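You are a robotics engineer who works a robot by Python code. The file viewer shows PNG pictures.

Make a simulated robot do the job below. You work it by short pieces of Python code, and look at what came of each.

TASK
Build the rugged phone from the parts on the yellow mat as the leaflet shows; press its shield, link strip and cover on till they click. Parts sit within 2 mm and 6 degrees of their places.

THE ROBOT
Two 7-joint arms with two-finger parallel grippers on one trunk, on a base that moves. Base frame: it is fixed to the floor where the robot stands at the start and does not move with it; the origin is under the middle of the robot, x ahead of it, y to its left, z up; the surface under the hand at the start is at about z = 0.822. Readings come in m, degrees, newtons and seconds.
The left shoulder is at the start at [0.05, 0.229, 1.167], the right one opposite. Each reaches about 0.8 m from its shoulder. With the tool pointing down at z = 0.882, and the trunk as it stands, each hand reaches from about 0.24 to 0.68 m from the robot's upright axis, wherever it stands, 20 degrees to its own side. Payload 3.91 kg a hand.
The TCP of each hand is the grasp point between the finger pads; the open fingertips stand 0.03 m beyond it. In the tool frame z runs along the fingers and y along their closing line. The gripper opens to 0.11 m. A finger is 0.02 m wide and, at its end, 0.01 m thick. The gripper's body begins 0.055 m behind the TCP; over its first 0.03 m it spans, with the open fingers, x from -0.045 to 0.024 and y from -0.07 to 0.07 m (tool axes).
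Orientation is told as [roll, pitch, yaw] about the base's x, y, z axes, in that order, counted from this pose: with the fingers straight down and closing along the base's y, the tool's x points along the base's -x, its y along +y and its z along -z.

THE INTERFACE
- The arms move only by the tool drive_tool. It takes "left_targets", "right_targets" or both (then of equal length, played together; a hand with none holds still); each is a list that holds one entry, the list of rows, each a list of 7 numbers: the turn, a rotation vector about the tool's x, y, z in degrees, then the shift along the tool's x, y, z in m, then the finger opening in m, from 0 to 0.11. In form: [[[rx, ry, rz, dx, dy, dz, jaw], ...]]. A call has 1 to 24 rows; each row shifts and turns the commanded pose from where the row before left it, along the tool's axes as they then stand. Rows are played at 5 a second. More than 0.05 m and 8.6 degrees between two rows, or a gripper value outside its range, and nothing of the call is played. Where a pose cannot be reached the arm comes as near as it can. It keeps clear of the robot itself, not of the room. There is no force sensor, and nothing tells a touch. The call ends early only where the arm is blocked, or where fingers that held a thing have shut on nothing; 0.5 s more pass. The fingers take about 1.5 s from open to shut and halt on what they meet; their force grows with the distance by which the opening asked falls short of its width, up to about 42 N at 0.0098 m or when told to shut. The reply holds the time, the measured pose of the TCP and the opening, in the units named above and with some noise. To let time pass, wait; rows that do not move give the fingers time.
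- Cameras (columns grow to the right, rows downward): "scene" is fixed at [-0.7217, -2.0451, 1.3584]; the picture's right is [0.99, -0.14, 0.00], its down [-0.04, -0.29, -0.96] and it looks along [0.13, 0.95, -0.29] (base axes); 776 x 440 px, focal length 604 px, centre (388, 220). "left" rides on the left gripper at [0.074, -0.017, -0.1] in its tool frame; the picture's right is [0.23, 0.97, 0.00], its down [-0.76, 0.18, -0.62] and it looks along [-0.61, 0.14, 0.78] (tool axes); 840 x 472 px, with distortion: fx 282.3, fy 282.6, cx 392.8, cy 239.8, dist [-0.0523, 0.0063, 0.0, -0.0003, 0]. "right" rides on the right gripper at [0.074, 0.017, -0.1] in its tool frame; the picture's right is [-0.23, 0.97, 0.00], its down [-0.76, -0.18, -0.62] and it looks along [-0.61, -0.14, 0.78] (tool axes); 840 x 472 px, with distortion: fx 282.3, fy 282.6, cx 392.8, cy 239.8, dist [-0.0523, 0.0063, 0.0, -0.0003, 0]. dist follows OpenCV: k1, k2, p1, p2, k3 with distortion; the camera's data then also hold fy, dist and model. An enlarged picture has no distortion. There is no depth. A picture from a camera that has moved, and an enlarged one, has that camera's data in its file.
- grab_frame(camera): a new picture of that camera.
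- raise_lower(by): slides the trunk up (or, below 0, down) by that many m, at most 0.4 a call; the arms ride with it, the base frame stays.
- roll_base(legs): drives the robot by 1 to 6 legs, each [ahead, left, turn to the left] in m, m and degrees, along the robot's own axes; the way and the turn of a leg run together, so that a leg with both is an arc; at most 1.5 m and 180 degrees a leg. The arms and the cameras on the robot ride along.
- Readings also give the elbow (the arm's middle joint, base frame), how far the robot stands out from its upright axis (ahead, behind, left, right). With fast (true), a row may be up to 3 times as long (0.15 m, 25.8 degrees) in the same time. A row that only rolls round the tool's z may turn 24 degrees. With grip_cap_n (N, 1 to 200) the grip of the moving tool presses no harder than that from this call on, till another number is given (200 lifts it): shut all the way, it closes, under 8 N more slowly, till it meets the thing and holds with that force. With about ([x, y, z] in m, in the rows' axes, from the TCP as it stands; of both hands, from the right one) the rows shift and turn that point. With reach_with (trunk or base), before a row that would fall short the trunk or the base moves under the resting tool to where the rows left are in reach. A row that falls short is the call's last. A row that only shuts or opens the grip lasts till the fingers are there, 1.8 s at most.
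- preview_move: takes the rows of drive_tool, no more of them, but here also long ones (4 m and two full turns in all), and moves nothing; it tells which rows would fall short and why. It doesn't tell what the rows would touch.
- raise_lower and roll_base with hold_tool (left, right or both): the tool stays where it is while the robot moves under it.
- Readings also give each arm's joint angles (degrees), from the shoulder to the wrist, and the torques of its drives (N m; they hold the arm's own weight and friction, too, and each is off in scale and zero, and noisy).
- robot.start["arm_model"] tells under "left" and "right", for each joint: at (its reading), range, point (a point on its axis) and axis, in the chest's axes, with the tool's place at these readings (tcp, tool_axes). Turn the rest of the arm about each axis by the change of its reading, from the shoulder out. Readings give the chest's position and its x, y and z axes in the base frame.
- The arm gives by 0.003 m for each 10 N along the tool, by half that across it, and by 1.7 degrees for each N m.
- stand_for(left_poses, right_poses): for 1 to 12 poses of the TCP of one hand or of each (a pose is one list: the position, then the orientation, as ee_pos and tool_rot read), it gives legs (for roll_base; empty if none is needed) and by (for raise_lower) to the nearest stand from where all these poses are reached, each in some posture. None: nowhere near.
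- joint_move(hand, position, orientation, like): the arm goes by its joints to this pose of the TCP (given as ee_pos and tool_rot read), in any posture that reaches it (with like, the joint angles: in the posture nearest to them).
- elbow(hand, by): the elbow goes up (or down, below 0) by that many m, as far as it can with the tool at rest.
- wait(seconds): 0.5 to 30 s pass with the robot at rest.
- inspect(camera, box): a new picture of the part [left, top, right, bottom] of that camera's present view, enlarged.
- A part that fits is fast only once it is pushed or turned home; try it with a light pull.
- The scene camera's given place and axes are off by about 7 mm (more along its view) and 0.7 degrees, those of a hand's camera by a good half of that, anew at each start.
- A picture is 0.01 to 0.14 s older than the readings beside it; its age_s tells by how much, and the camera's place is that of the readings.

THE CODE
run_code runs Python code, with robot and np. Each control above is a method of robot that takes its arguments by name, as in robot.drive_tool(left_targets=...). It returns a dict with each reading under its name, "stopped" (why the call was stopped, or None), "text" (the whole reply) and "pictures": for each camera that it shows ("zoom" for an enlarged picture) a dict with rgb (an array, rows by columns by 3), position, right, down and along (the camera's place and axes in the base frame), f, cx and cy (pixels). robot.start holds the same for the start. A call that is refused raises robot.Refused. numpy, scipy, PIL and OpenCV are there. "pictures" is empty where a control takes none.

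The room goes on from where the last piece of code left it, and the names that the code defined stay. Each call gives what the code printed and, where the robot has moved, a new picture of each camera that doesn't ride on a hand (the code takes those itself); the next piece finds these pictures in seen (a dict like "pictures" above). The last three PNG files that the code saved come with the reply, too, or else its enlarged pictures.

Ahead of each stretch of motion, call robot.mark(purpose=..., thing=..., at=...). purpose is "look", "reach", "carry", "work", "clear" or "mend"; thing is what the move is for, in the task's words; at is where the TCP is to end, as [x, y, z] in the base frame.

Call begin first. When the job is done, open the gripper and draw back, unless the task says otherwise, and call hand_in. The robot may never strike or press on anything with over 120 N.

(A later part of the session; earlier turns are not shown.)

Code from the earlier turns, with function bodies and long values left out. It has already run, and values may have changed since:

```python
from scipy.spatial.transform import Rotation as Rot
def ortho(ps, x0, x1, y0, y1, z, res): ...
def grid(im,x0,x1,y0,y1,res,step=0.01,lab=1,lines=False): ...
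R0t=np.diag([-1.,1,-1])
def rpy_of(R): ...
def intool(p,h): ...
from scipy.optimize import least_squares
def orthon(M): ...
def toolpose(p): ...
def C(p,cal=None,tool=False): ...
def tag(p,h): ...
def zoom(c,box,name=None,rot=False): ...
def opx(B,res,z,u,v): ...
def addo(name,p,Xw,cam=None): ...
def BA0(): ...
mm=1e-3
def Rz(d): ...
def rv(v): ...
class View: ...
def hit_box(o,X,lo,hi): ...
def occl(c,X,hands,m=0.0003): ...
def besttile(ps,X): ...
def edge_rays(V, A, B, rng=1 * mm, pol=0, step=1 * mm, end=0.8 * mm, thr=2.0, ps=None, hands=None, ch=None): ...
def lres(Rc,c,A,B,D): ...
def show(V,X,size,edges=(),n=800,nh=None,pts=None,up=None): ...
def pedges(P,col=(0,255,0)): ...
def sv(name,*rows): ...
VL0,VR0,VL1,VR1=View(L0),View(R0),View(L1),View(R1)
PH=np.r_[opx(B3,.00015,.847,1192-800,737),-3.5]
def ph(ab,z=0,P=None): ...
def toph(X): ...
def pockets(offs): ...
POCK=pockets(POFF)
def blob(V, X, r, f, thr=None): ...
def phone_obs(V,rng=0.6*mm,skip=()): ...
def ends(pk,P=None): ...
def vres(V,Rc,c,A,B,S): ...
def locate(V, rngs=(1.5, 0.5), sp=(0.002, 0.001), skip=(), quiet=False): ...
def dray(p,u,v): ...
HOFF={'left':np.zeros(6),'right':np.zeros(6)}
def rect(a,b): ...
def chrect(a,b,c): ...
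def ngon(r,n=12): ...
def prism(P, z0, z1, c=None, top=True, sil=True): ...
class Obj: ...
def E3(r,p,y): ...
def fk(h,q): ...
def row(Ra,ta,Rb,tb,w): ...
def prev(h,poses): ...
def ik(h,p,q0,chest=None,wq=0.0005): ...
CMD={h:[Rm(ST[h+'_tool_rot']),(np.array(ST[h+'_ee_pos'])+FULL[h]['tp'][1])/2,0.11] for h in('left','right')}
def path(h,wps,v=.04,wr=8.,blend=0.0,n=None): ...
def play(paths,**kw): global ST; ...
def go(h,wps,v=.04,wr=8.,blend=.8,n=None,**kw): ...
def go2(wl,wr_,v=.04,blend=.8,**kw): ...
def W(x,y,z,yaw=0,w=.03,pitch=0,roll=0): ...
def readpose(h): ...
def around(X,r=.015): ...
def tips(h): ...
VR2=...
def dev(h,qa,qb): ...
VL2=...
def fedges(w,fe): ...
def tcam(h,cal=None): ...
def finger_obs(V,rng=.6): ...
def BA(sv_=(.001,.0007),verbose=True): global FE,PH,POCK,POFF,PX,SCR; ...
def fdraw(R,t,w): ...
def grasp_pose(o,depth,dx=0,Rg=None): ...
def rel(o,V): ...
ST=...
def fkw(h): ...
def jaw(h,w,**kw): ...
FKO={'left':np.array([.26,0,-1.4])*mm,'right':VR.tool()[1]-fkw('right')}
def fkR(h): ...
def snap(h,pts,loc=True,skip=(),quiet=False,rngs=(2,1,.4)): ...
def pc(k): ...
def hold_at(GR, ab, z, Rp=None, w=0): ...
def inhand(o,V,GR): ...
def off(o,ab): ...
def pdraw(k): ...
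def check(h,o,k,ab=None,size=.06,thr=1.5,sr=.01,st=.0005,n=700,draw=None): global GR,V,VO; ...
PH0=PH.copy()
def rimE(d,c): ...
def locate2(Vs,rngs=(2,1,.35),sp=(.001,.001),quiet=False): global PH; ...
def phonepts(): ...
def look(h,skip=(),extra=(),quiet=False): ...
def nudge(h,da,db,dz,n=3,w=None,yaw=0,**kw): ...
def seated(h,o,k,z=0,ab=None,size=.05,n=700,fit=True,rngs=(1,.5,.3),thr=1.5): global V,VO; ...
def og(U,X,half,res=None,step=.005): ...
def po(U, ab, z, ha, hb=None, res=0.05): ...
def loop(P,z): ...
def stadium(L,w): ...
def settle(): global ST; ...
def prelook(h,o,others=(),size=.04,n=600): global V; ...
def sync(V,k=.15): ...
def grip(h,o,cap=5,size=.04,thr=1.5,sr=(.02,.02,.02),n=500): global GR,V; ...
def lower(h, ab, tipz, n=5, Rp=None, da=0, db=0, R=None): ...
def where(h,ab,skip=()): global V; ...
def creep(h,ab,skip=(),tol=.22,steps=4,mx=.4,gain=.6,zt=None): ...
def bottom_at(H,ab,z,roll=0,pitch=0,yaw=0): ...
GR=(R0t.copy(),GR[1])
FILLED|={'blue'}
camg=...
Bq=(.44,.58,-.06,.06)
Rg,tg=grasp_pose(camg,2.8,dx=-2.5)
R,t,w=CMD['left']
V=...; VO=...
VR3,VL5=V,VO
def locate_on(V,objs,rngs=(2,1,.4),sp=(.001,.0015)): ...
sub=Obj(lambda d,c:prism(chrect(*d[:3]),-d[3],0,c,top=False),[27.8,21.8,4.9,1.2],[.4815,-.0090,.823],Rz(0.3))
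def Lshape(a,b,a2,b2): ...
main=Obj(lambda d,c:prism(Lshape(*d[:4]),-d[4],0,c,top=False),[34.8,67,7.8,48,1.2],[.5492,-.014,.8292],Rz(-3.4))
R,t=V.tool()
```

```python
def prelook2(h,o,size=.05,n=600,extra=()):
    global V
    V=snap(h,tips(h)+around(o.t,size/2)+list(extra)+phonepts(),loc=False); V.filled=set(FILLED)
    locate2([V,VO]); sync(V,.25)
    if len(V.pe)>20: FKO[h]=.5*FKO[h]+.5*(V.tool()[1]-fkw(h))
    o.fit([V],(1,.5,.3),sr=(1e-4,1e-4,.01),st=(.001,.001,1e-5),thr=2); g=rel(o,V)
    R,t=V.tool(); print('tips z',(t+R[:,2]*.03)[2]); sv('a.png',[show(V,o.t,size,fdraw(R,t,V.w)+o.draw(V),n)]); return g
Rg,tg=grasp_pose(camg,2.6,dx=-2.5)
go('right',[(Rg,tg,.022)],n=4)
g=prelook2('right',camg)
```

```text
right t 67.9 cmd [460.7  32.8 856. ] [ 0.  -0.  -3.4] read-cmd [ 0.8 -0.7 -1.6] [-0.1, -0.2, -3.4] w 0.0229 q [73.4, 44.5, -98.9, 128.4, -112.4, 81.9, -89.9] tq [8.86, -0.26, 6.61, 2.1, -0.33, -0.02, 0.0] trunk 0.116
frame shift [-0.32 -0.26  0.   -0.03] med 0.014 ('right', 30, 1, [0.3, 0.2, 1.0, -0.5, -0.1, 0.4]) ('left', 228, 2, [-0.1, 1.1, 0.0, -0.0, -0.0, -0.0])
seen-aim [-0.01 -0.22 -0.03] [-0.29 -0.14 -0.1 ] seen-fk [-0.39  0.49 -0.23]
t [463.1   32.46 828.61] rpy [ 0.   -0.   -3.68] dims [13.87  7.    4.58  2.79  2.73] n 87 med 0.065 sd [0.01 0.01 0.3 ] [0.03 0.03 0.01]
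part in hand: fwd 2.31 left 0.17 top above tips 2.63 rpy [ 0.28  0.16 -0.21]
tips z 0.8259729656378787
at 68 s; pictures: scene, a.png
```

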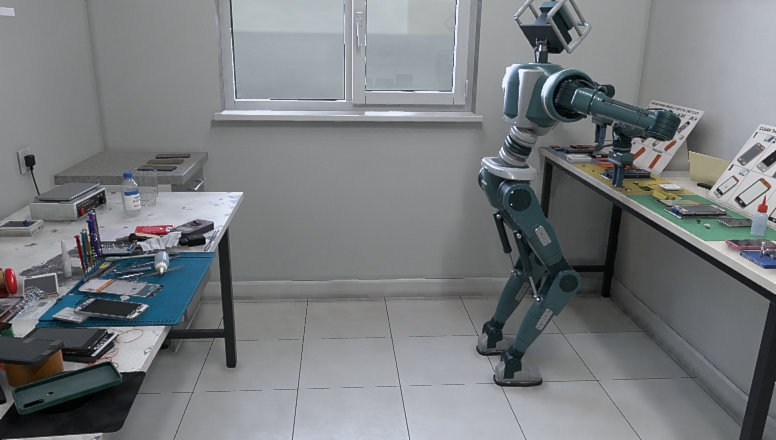

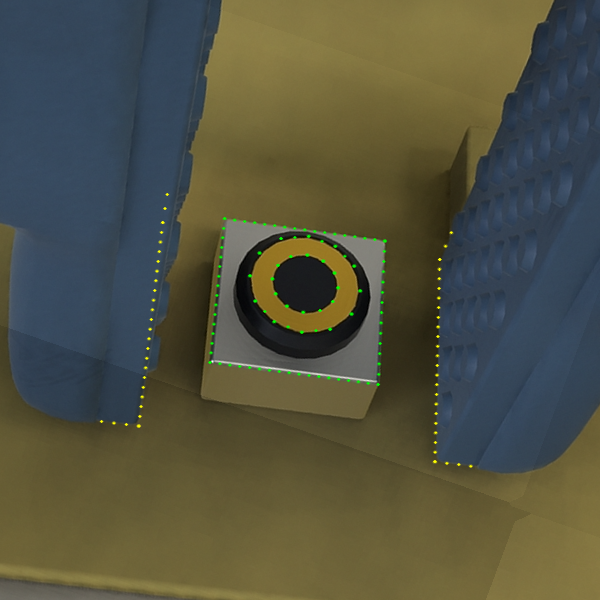

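```python
grip('right',camg,4)
assert .012<ST['right_width']<.0145
GR=(R0t.copy(),GR[1]); c=pc('gold')
T=bottom_at(7,c+[1.2,1.2],3.0,2.5,-2.7)
robot.mark(purpose='carry',thing='gold-ringed camera',at=[float(x) for x in bottom_at(7,c,-1)[1]])
R,t,_=CMD['right']
go('right',[(R,t+[0,0,.012],0,.015),(R,t+[.01,.01,.046],0),(T[0],T[1]+[0,0,.02],0),(T[0],T[1]+[0,0,.007],0,.012),T+(.003,)])
check('right',camg,'gold',size=.045,st=.0004)
```

```text
right t 68.9 cmd [460.7  32.7 856. ] [-0.1 -0.  -3.4] read-cmd [ 0.8 -0.6 -1.6] [-0.1, -0.2, -3.4] w 0.0134 q [73.4, 44.5, -98.9, 128.4, -112.4, 81.9, -89.9] tq [9.2, -0.12, 6.8, 2.14, -0.26, 0.09, -0.04] trunk 0.116
t [463.27  32.16 828.6 ] rpy [-0.35 -0.16 -3.19] dims [13.87  7.    4.58  2.79  2.73] n 57 med 0.034 sd [0.88 0.48 0.71] [0.07 0.05 0.1 ]
part in hand: fwd 2.50 left -0.12 top above tips 2.62 rpy [-0.07 -0.    0.27]
right t 72.0 cmd [645.1 195.9 884.1] [ 2.5 -2.7 -3.5] read-cmd [-1.3  0.6  1.2] [2.4, -2.8, -3.4] w 0.0135 q [78.6, 7.9, -91.0, 75.2, -102.1, 81.4, -108.3] tq [13.53, -0.75, 8.01, 0.94, -0.31, -0.07, 0.07] trunk 0.116
frame shift [-0.3  -0.25  0.   -0.04] med 0.014 ('right', 119, 0, [-0.3, -0.0, 1.8, -0.2, 0.1, 0.1]) ('left', 165, 2, [-0.3, 1.2, -0.2, 0.0, -0.0, -0.0])
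t [646.86 197.83 857.1 ] rpy [ 2.38 -2.79 -3.37] dims [13.87  7.    4.58  2.79  2.73] n 63 med 0.032 sd [0.5  0.36 0.44] [0.19 0.06 0.29]
seen-aim [-2.15  1.09  0.17] [-0.   -0.03  0.07] seen-fk [-0.11  0.55 -0.38]
part in hand: fwd 2.53 left -0.11 top above tips 2.67 rpy [-0.12 -0.05  0.11]
part vs place: da -1.32 db 1.86  z 10.21 rpy [ 2.38 -2.79  0.18]
tips over deck 7.44
at 72 s; pictures: scene, b.png, a.png
```

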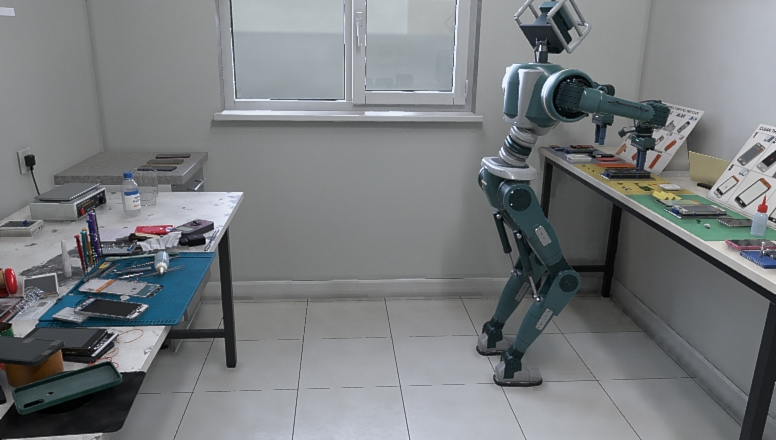

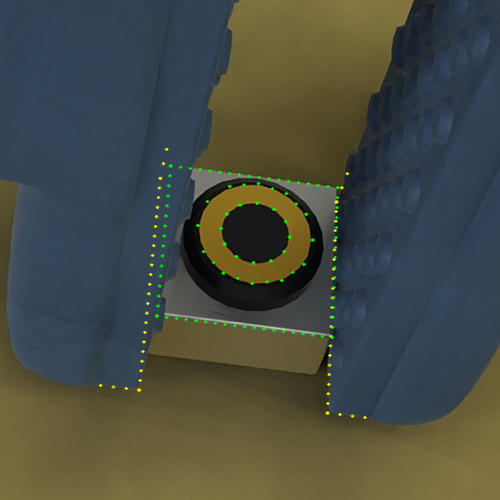

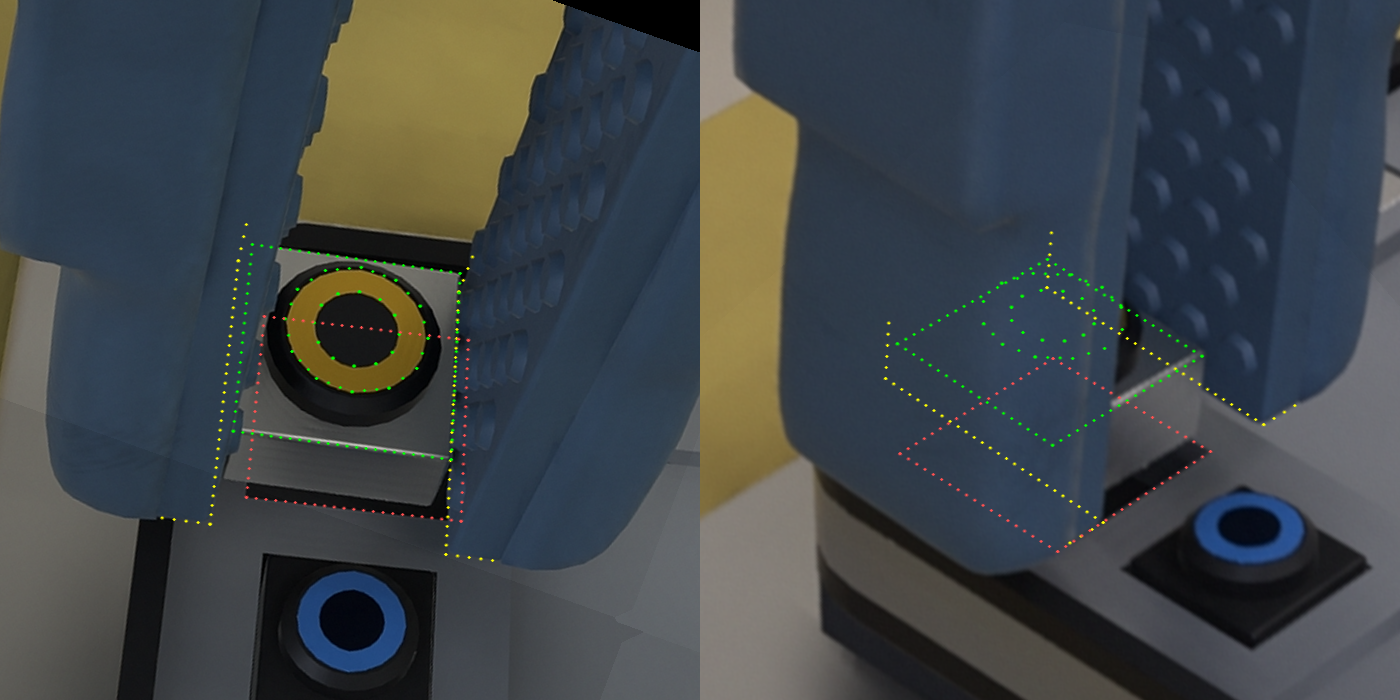

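```python
CMD['right'][1]=CMD['right'][1]+np.array([-.6,.2,0])*mm
GR=(R0t.copy(),GR[1])
go('right',[bottom_at(7,c+[1.4,1.1],1.5,2.5,-2.7),bottom_at(7,c+[1.4,1.1],-.3,2.5,-2.7)],n=5,blend=0)
def foot(h,o,H,k,ab=None,size=.045):
    ab=pc(k) if ab is None else ab
    e=where(h,ab,[k]); inhand(o,V,GR); p=toph(o.t-o.R[:,2]*H*mm); print('foot',np.round(p-np.r_[ab,0],2),'tips',round(e[2],2)); sync(V)
    sv('a.png',[show(V,o.t,size,(pdraw(k) if k in POCK else [])+o.draw(V),600)]); return p-np.r_[ab,0]
p=foot('right',camg,7,'gold')
```

```text
right t 73.2 cmd [645.3 195.8 880.7] [ 2.5 -2.7 -3.6] read-cmd [-1.1  0.1  0.9] [2.4, -2.8, -3.4] w 0.0135 q [78.4, 7.7, -91.1, 74.5, -102.2, 81.1, -108.8] tq [13.68, -1.63, 8.15, 1.08, -0.34, -0.03, -0.02] trunk 0.116
foot [1.32 1.8  0.52] tips 4.73
seen-aim [-0.06  0.73  0.82] [-0.03 -0.04  0.08] seen-fk [ 0.14  0.12 -0.59]
at 73 s; pictures: scene, a.png
```

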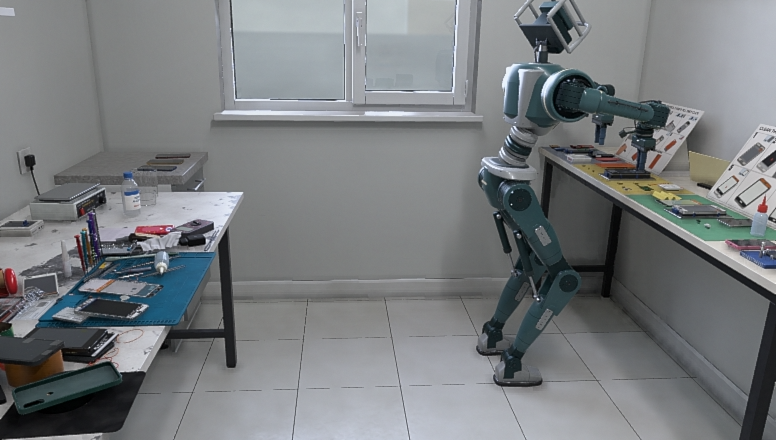

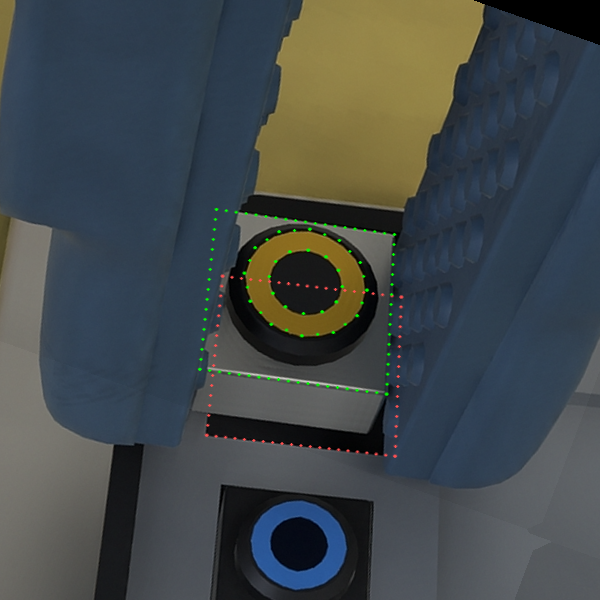

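```python
go('right',[bottom_at(7,c+[1.2,.9],-.9,2.5,-2.7)+(.0005,),bottom_at(7,c+[-1.1,-1.2],-1.0,2.5,-2.7)+(.0005,)],n=8,blend=0)
check('right',camg,'gold',size=.045,st=.0004,sr=.03,n=600); print('foot',toph(camg.t-camg.R[:,2]*7*mm)-np.r_[c,0])
```

```text
right t 75.2 cmd [642.7 193.6 880. ] [ 2.5 -2.7 -3.5] read-cmd [-1.1  0.3  0.3] [2.4, -2.8, -3.4] w 0.0135 q [78.4, 8.4, -91.2, 75.6, -102.3, 81.1, -108.3] tq [13.89, -2.21, 7.6, 1.29, -0.35, 0.01, -0.01] trunk 0.116
frame shift [-0.29 -0.25  0.   -0.03] med 0.013 ('right', 118, 0, [0.1, -0.9, 1.1, 0.0, -0.2, -0.4]) ('left', 165, 2, [-0.3, 1.2, -0.0, -0.0, 0.0, 0.0])
t [646.77 194.6  853.87] rpy [ 2.02 -2.44 -3.28] dims [13.87  7.    4.58  2.79  2.73] n 63 med 0.04 sd [1.19 0.47 0.9 ] [0.2  0.08 0.3 ]
seen-aim [0.26 0.1  0.94] [ 0.04 -0.02  0.02] seen-fk [-0.08  0.32 -1.05]
part in hand: fwd 2.50 left -0.12 top above tips 2.72 rpy [-0.51  0.29  0.23]
part vs place: da -1.21 db -1.38  z 6.98 rpy [ 2.02 -2.44  0.26]
tips over deck 4.15
foot [-0.9109 -1.1322 -0.0064]
at 75 s; pictures: scene, a.png
```

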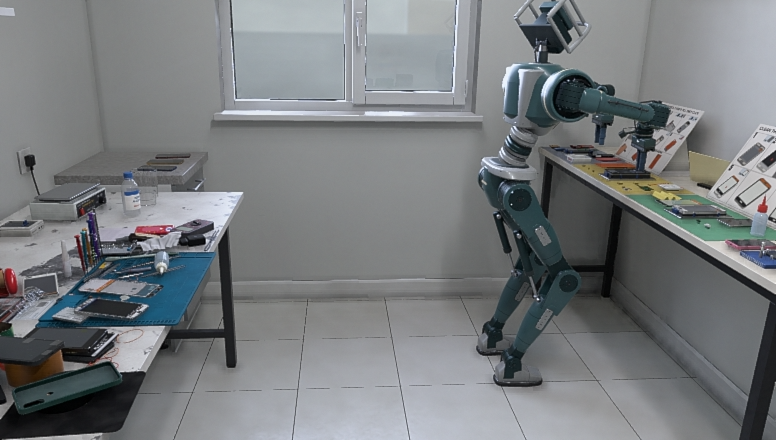

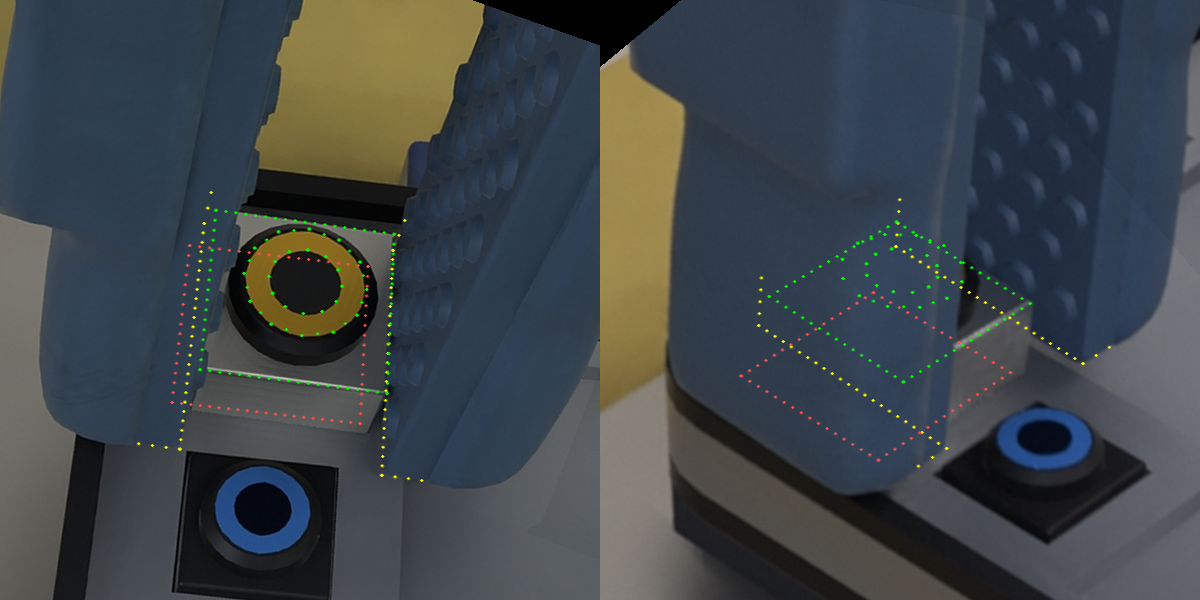

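```python
q=Obj(lambda d,c:[(np.array([-6.92,6,-d[0]]),np.array([-6.92,-6,-d[0]]),True)],[6.3],camg.t,camg.R); q.fit([V,VO],(.4,.25),sr=(1e-6,)*3,st=(1e-6,)*3,sd=1,thr=.8)
sv('a.png',[q.show(U,.03,700) for U in(V,VO)])
```

```text
t [646.77 194.6  853.87] rpy [ 2.02 -2.44 -3.28] dims [6.77] n 23 med 0.02 sd [0. 0. 0.] [0. 0. 0.]
at 75 s; pictures: a.png
```

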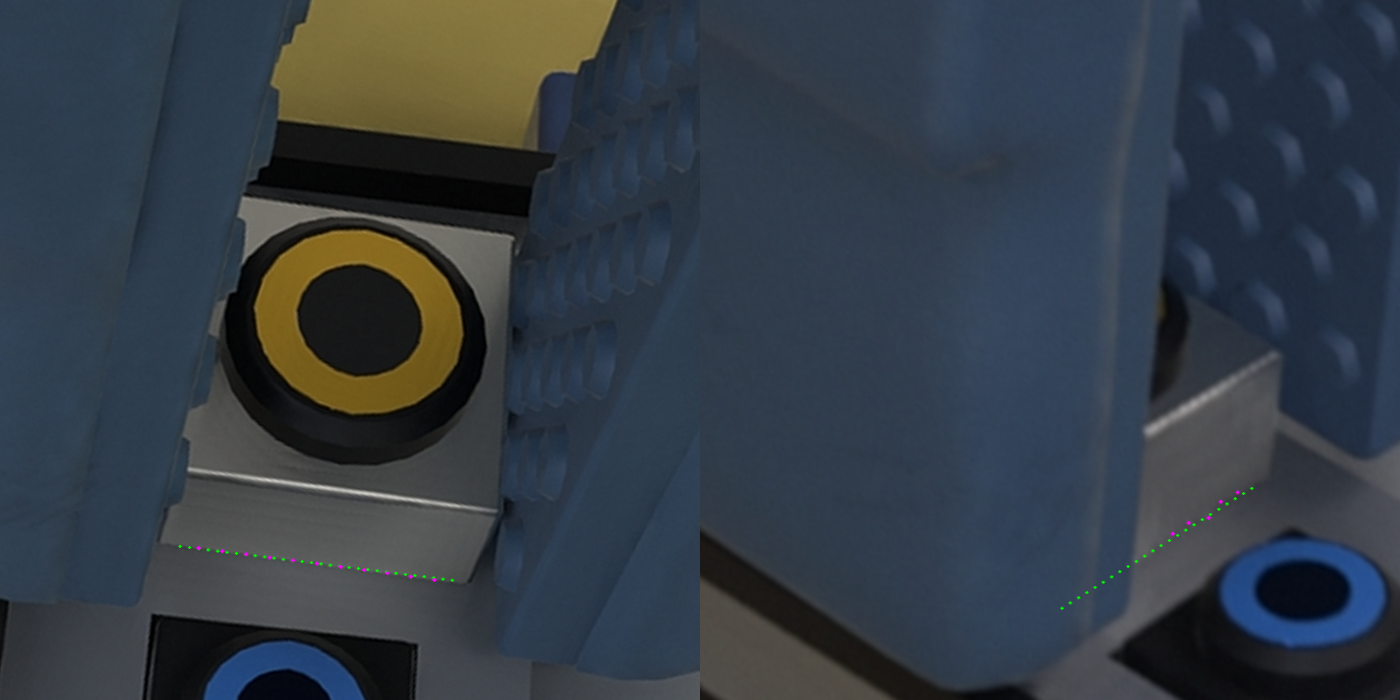

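```python
GR=(R0t.copy(),GR[1]); H=6.77
go('right',[bottom_at(H,c+[1.0,.8],-.8,2.5,-2.7)+(.001,),bottom_at(H,c+[1.0,.8],-1.9,2.5,-2.7)+(.0005,),bottom_at(H,c+[-1.0,-1.0],-2.0,2.5,-2.7)+(.0005,)],n=10,blend=0)
check('right',camg,'gold',size=.045,st=.0004,sr=.03,n=600); print('foot',toph(camg.t-camg.R[:,2]*H*mm)-np.r_[c,0])
```

```text
right t 77.3 cmd [642.8 193.9 878.7] [ 2.5 -2.7 -3.5] read-cmd [ 1.7  0.6 -0.4] [2.6, -3.0, -3.5] w 0.0135 q [78.3, 8.2, -91.3, 75.4, -102.5, 80.8, -108.3] tq [12.88, -1.68, 6.58, 2.0, 0.2, 0.46, 0.02] trunk 0.116
frame shift [-0.32 -0.24  0.   -0.08] med 0.014 ('right', 119, 0, [0.1, -0.1, 2.2, 0.2, 0.1, 0.2]) ('left', 165, 2, [-0.3, 1.2, -0.2, 0.0, 0.0, -0.0])
t [647.78 196.01 852.68] rpy [ 2.13 -2.95 -3.39] dims [13.87  7.    4.58  2.79  2.73] n 63 med 0.033 sd [1.16 0.46 0.87] [0.2  0.07 0.3 ]
seen-aim [1.   1.24 1.  ] [ 0.08 -0.25 -0.  ] seen-fk [ 0.41  0.24 -1.03]
part in hand: fwd 2.50 left -0.08 top above tips 2.74 rpy [-0.46  0.    0.16]
part vs place: da -0.29 db 0.14  z 5.80 rpy [ 2.13 -2.95  0.21]
tips over deck 2.94
foot [ 0.0614  0.3887 -0.9613]
at 77 s; pictures: scene, a.png
```

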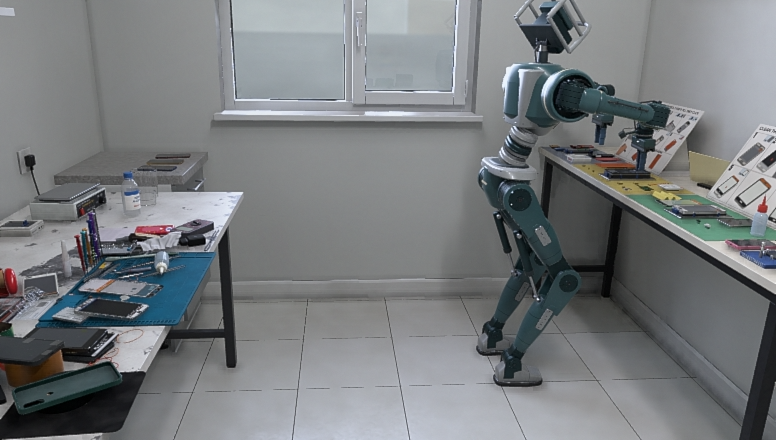

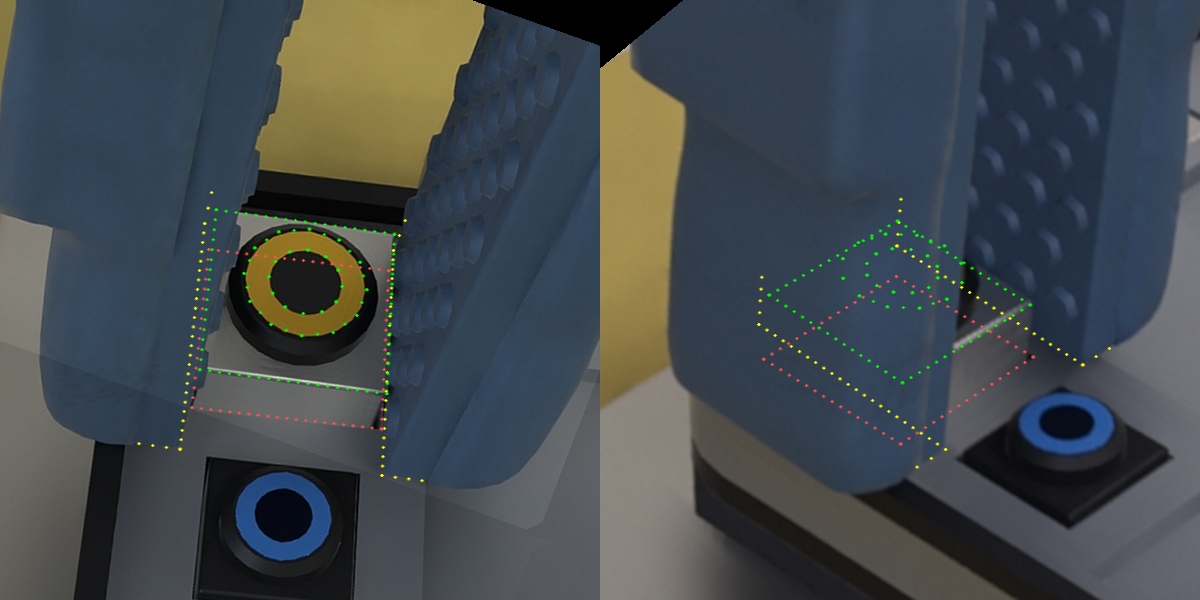

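```python
GR=(R0t.copy(),GR[1])
go('right',[bottom_at(H,c+[-.4,-.5],-1.6,.8,-.7)],n=4,blend=0)
jaw('right',.019)
camgT=Obj(lambda d,c:loop(ngon(d[0]),0)+loop(ngon(d[1]),0)+loop(rect(13.85,13.85),-2.79),[4.58,2.73],camg.t)
seated('right',camgT,'gold',z=3.6,size=.045,rngs=(1.,.6,.3))
```

```text
right t 78.6 cmd [644.7 195.2 879.3] [ 0.8 -0.7 -3.6] read-cmd [ 0.3 -1.   0.7] [0.9, -0.7, -3.6] w 0.0135 q [78.5, 6.4, -91.2, 71.9, -100.5, 83.1, -110.2] tq [14.72, -1.77, 7.93, 1.31, -0.27, -0.06, -0.01] trunk 0.116
right t 79.1 cmd [644.7 195.2 879.3] [ 0.8 -0.7 -3.6] read-cmd [ 0.5 -0.9  0.6] [0.9, -0.7, -3.6] w 0.0185 q [78.5, 6.4, -91.2, 71.8, -100.5, 83.0, -110.2] tq [14.25, -2.44, 7.36, 1.41, -0.29, -0.05, 0.02] trunk 0.116
frame shift [-0.3  -0.24  0.   -0.07] med 0.013 ('right', 119, 0, [0.1, -0.1, 2.0, -0.4, 0.4, 0.4]) ('left', 165, 2, [-0.3, 1.2, -0.1, 0.0, 0.0, 0.0])
seen-aim [0.08 0.4  1.16] [0.08 0.   0.04] seen-fk [-0.18  0.59 -0.3 ]
t [648.08 196.1  850.34] rpy [-0.8   1.22 -3.86] dims [4.58 2.73] n 89 med 0.056 sd [0.56 0.37 0.34] [0.08 0.04 0.14]
part vs place: da -0.01 db 0.23  z 3.46 rpy [-0.8   1.22 -0.27]
at 79 s; pictures: scene, a.png
```

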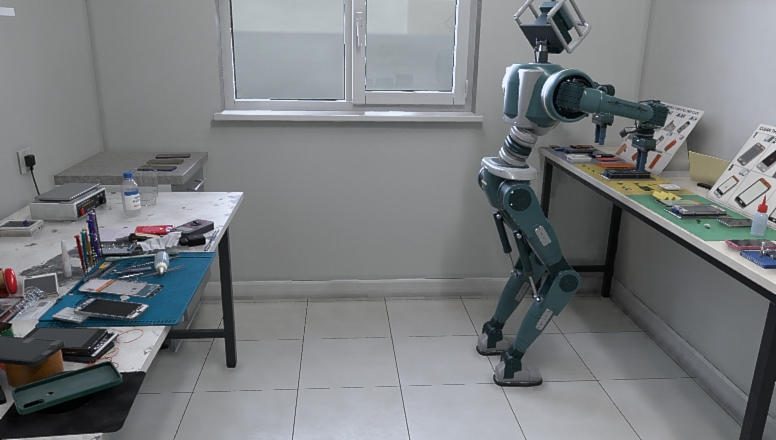

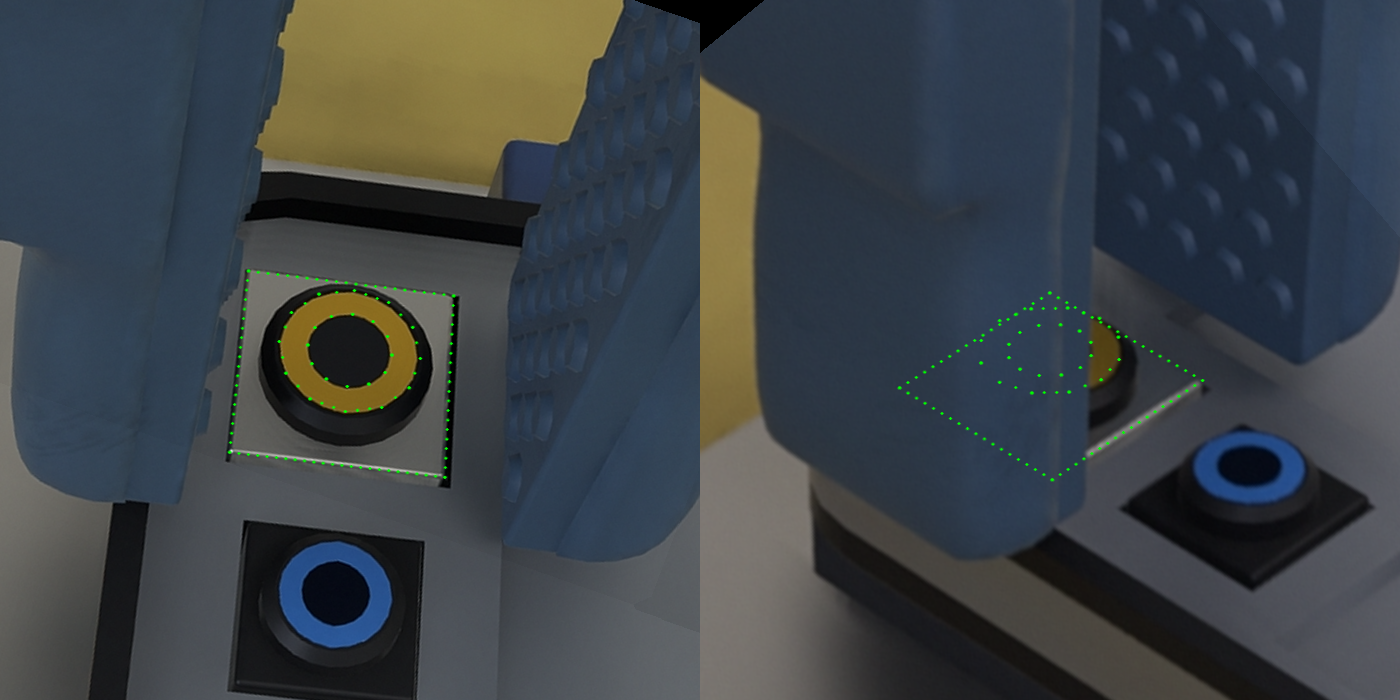

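```python
FILLED|={'gold'}
VRg,VLg=V,VO
def subm(d,c):
    return prism(chrect(28,22,5),-1,0,c,top=False)+prism(rect(d[0],d[1])+[d[2],d[3]],0,d[4],c,sil=False)+prism(rect(d[5],d[6])+[d[7],d[8]],0,d[9],c,top=False)
sub=Obj(subm,[6.6,8.8,-9.9,-.5,2.5,5,12,8.3,0,.8],sub.t,sub.R); sub.fit([VR3,VR1,VR0,VL0,VR2],(.6,.4,.25),sr=(1e-4,1e-4,.05),sd=1)
sv('a.png',[sub.show(U,.04,550) for U in(VR3,VR2,VL0)])
Pk=PH.copy(); PH=PH0.copy()
sv('b.png',[po(U,(-62,7.7),0,18,15) for U in(VR1,VR2,VL2)])
sv('c.png',[po(VR2,(49,-1),0,21,38,.06)],[po(VL2,(49,-1),0,21,38,.06)]); PH=Pk
```

```text
t [481.84  -9.94 823.06] rpy [-0.    0.    0.46] dims [ 6.78  8.92 -9.84  0.02  1.44  5.09 12.06  7.99 -0.04  0.29] n 517 med 0.039 sd [0.01 0.01 0.07] [0.01 0.02 0.03]
at 79 s; pictures: a.png, b.png, c.png
```

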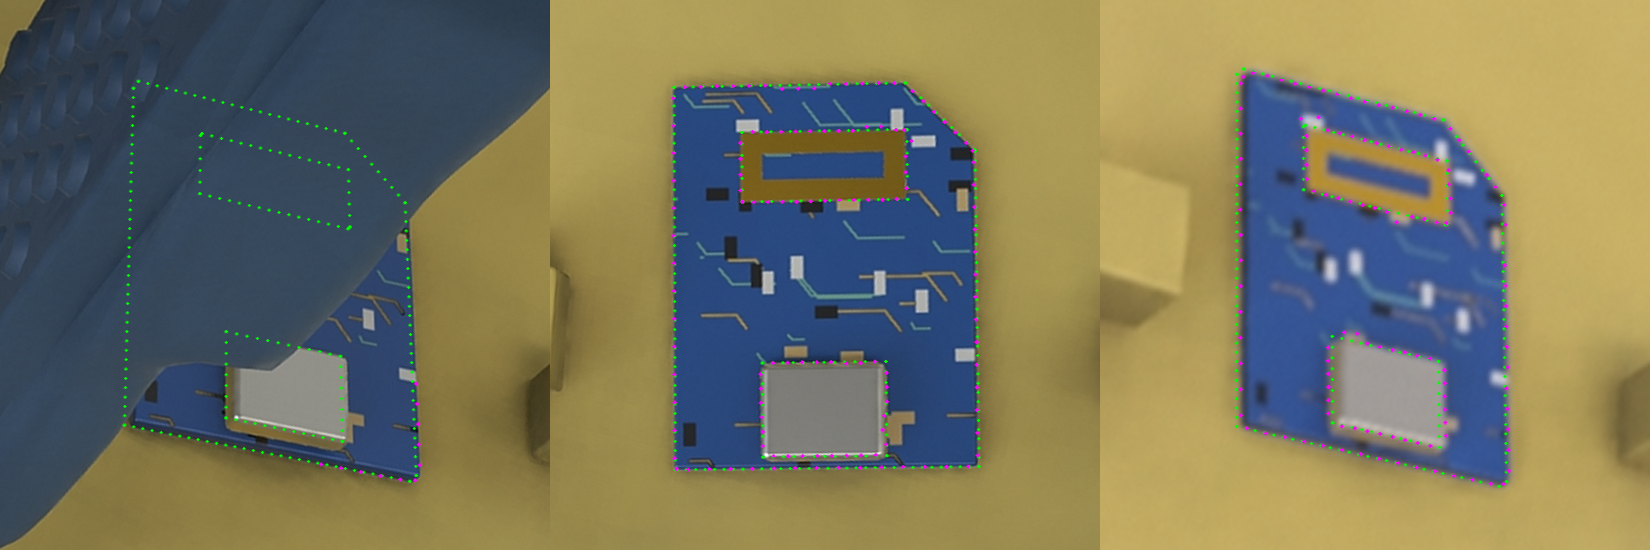

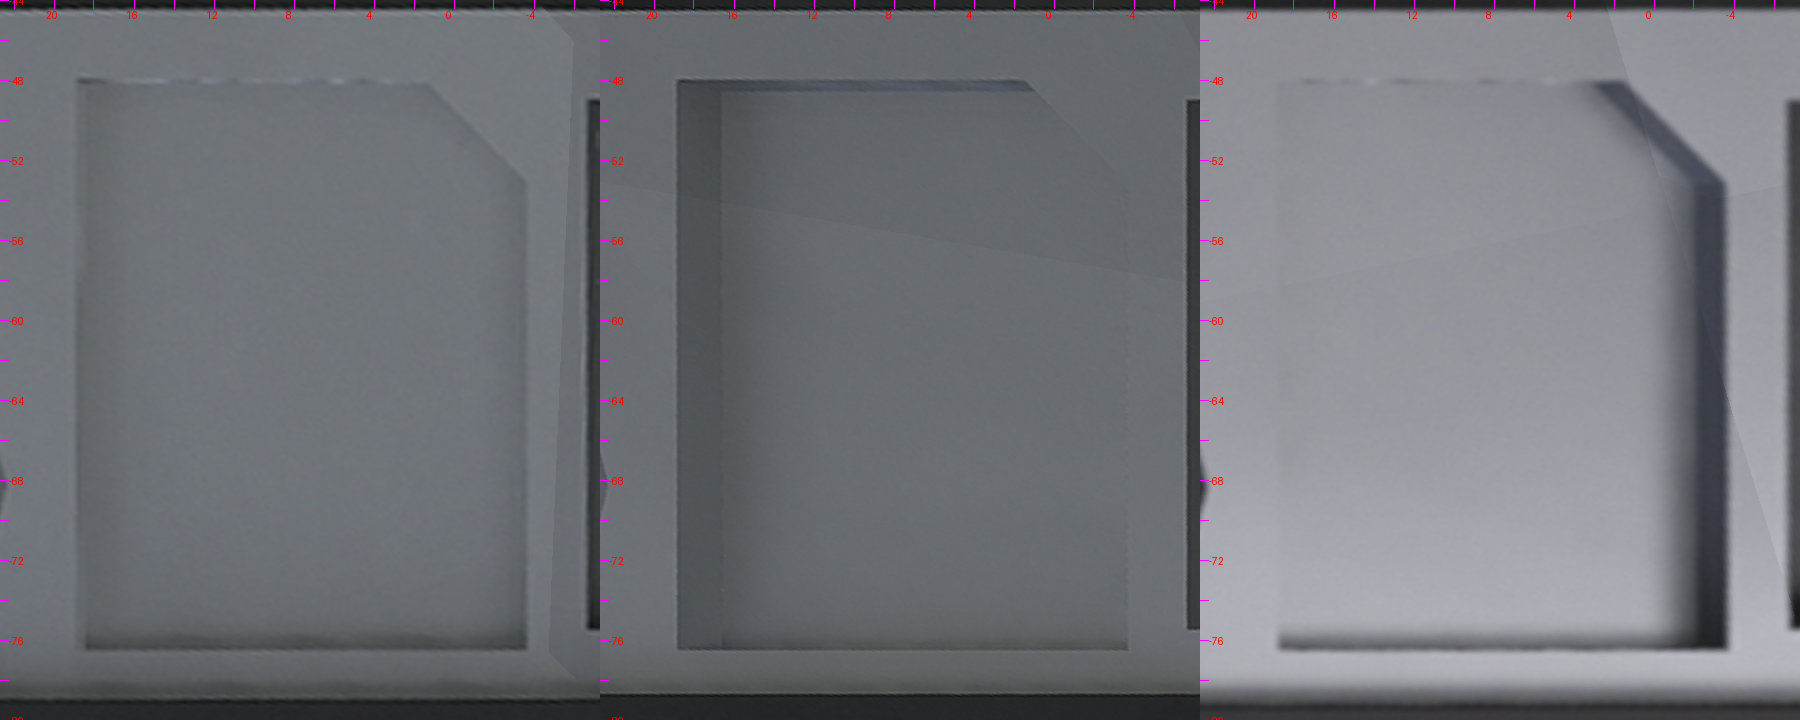

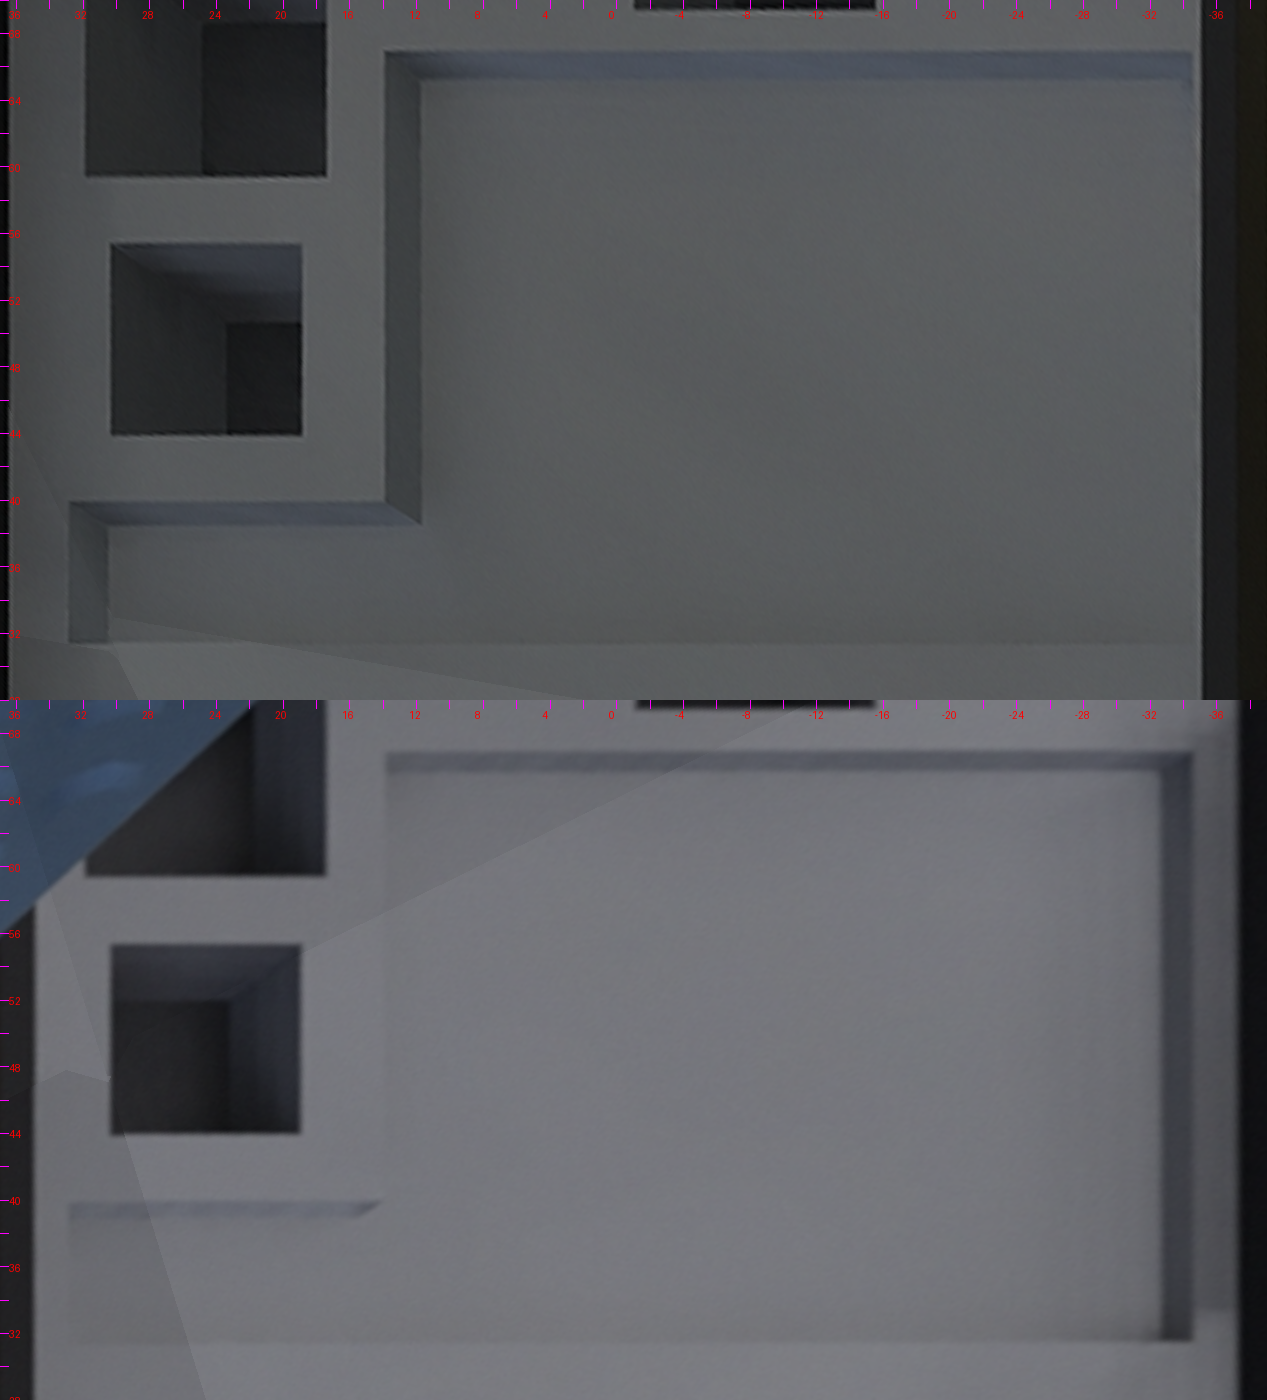

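```python
POCK['sub']=chrect(28.5,22.5,5.1)+[-62.2,7.6]; POCK['main']=Lshape(35.5,67.5,8.5,48.5)+[49.2,-.87]
CMD['right'][1]=CMD['right'][1]+np.array([0,0,.3])*mm
Rg,tg=grasp_pose(sub,0,dx=-5.2); tg=tg+[0,-.0004,0]
robot.mark(purpose='reach',thing='small blue board',at=[float(x) for x in tg])
R,t,w=CMD['right']
go('right',[(R,t+[0,0,.016],w,.02),(Rg,np.r_[tg[:2],t[2]+.012],.0145),(Rg,tg+[0,0,.015],.0145,.015),(Rg,tg+[0,0,.009],.0145,.004)])
g=prelook2('right',sub,.06,700,extra=around(main.t,.035)); VR4=V
```

```text
right t 82.3 cmd [476.6 -10.4 862.1] [-0.   0.   0.5] read-cmd [-1.1  0.7  0.2] [0.0, 0.1, 0.4] w 0.0147 q [73.7, 53.1, -96.9, 128.1, -110.3, 80.7, -102.9] tq [8.35, 1.08, 7.07, 2.48, -0.3, 0.12, 0.04] trunk 0.116
frame shift [-0.31 -0.24  0.   -0.07] med 0.011 ('right', 57, 1, [-0.1, -0.2, 2.0, -0.4, -0.2, -0.2]) ('left', 165, 2, [-0.3, 1.2, -0.1, 0.0, -0.0, 0.0])
seen-aim [-0.52 -0.01 -0.04] [-0.03  0.04 -0.11] seen-fk [-0.44  0.21 -0.72]
t [481.6  -10.12 823.06] rpy [-0.    0.    0.35] dims [ 6.78  8.92 -9.84  0.02  1.44  5.09 12.06  7.99 -0.04  0.29] n 95 med 0.042 sd [0.01 0.01 0.15] [0.02 0.03 0.01]
part in hand: fwd 5.50 left 0.27 top above tips -8.95 rpy [ 0.03 -0.04  0.01]
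tips z 0.8320149633238224
at 82 s; pictures: scene, a.png
```

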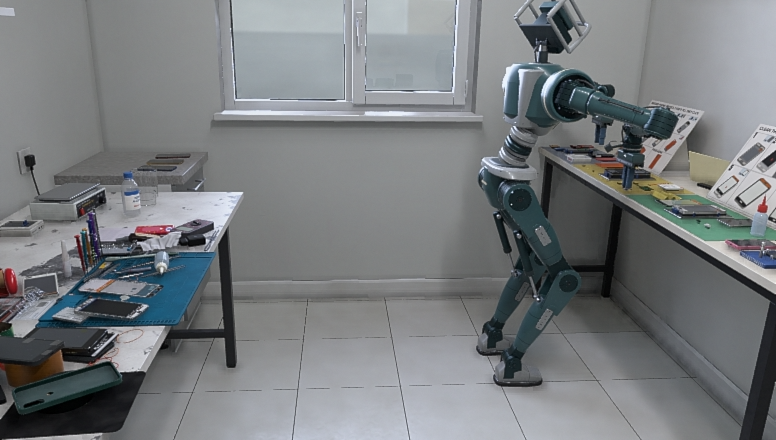

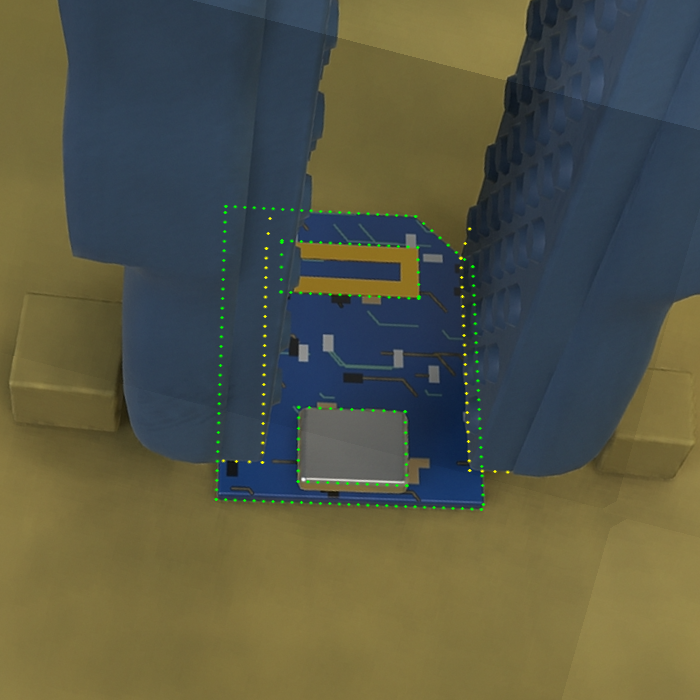

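```python
Rg,tg=grasp_pose(sub,.2,dx=-5.2); tg=tg+[0,-.0002,0]
go('right',[(Rg,tg,.0145)],n=6)
g=prelook2('right',sub,.06,700)
```

```text
right t 83.9 cmd [476.4 -10.3 852.9] [-0.   0.   0.4] read-cmd [-0.5  0.3  2.2] [-0.1, -0.1, 0.3] w 0.0147 q [72.7, 52.7, -97.5, 127.5, -111.6, 80.0, -102.8] tq [7.58, 0.26, 6.37, 2.1, -0.2, -0.2, -0.07] trunk 0.116
frame shift [-0.31 -0.24  0.   -0.07] med 0.009 ('right', 49, 1, [0.1, 0.5, 1.3, 0.0, -0.1, 0.2]) ('left', 165, 2, [-0.3, 1.1, -0.1, -0.0, 0.0, 0.0])
seen-aim [-0.58  0.49  1.12] [-0.14 -0.04 -0.03] seen-fk [ 0.05  0.09 -0.36]
t [481.62 -10.02 823.06] rpy [-0.    0.    0.09] dims [ 6.78  8.92 -9.84  0.02  1.44  5.09 12.06  7.99 -0.04  0.29] n 84 med 0.035 sd [0.01 0.01 0.17] [0.02 0.03 0.01]
part in hand: fwd 5.78 left -0.12 top above tips -0.92 rpy [ 0.14  0.04 -0.22]
tips z 0.8239756483693512
at 84 s; pictures: scene, a.png
```

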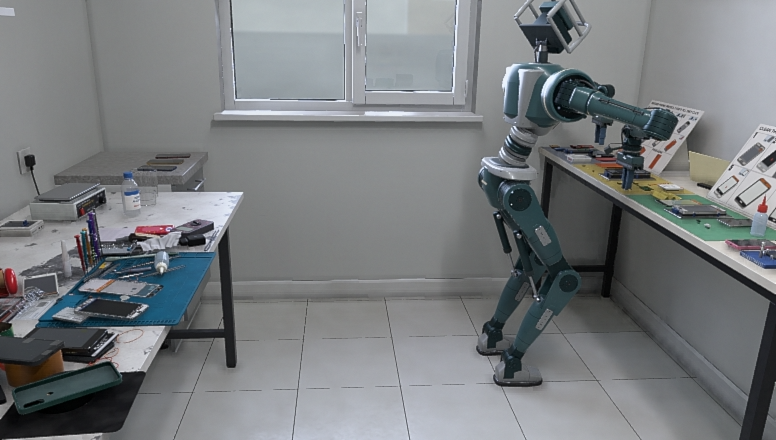

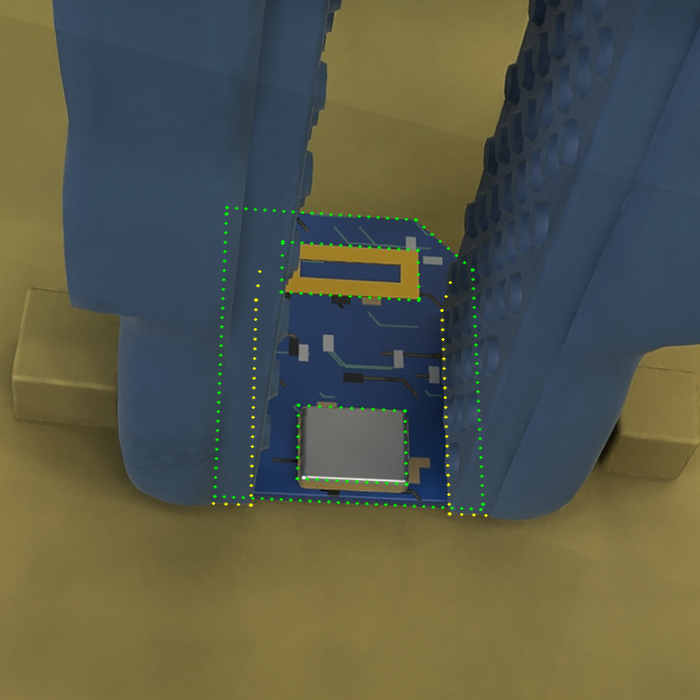

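```python
grip('right',sub,6,size=.06,sr=(.005,.005,.02),n=700)
```

```text
right t 84.6 cmd [476.3 -10.2 853.1] [-0.  -0.   0.3] read-cmd [-0.5  0.5  2. ] [0.1, -0.1, 0.4] w 0.0079 q [72.6, 52.8, -97.5, 127.6, -111.7, 79.8, -102.9] tq [7.75, 1.14, 6.27, 1.43, -0.28, 0.25, 0.0] trunk 0.116
t [481.85  -9.89 823.02] rpy [ 0.05  0.39 -1.12] dims [ 6.78  8.92 -9.84  0.02  1.44  5.09 12.06  7.99 -0.04  0.29] n 42 med 0.04 sd [0.28 0.22 0.78] [0.07 1.   0.1 ]
part in hand: fwd 6.01 left 0.00 top above tips -0.96 rpy [ 0.19  0.43 -1.44]
at 85 s; pictures: scene, b.png
```

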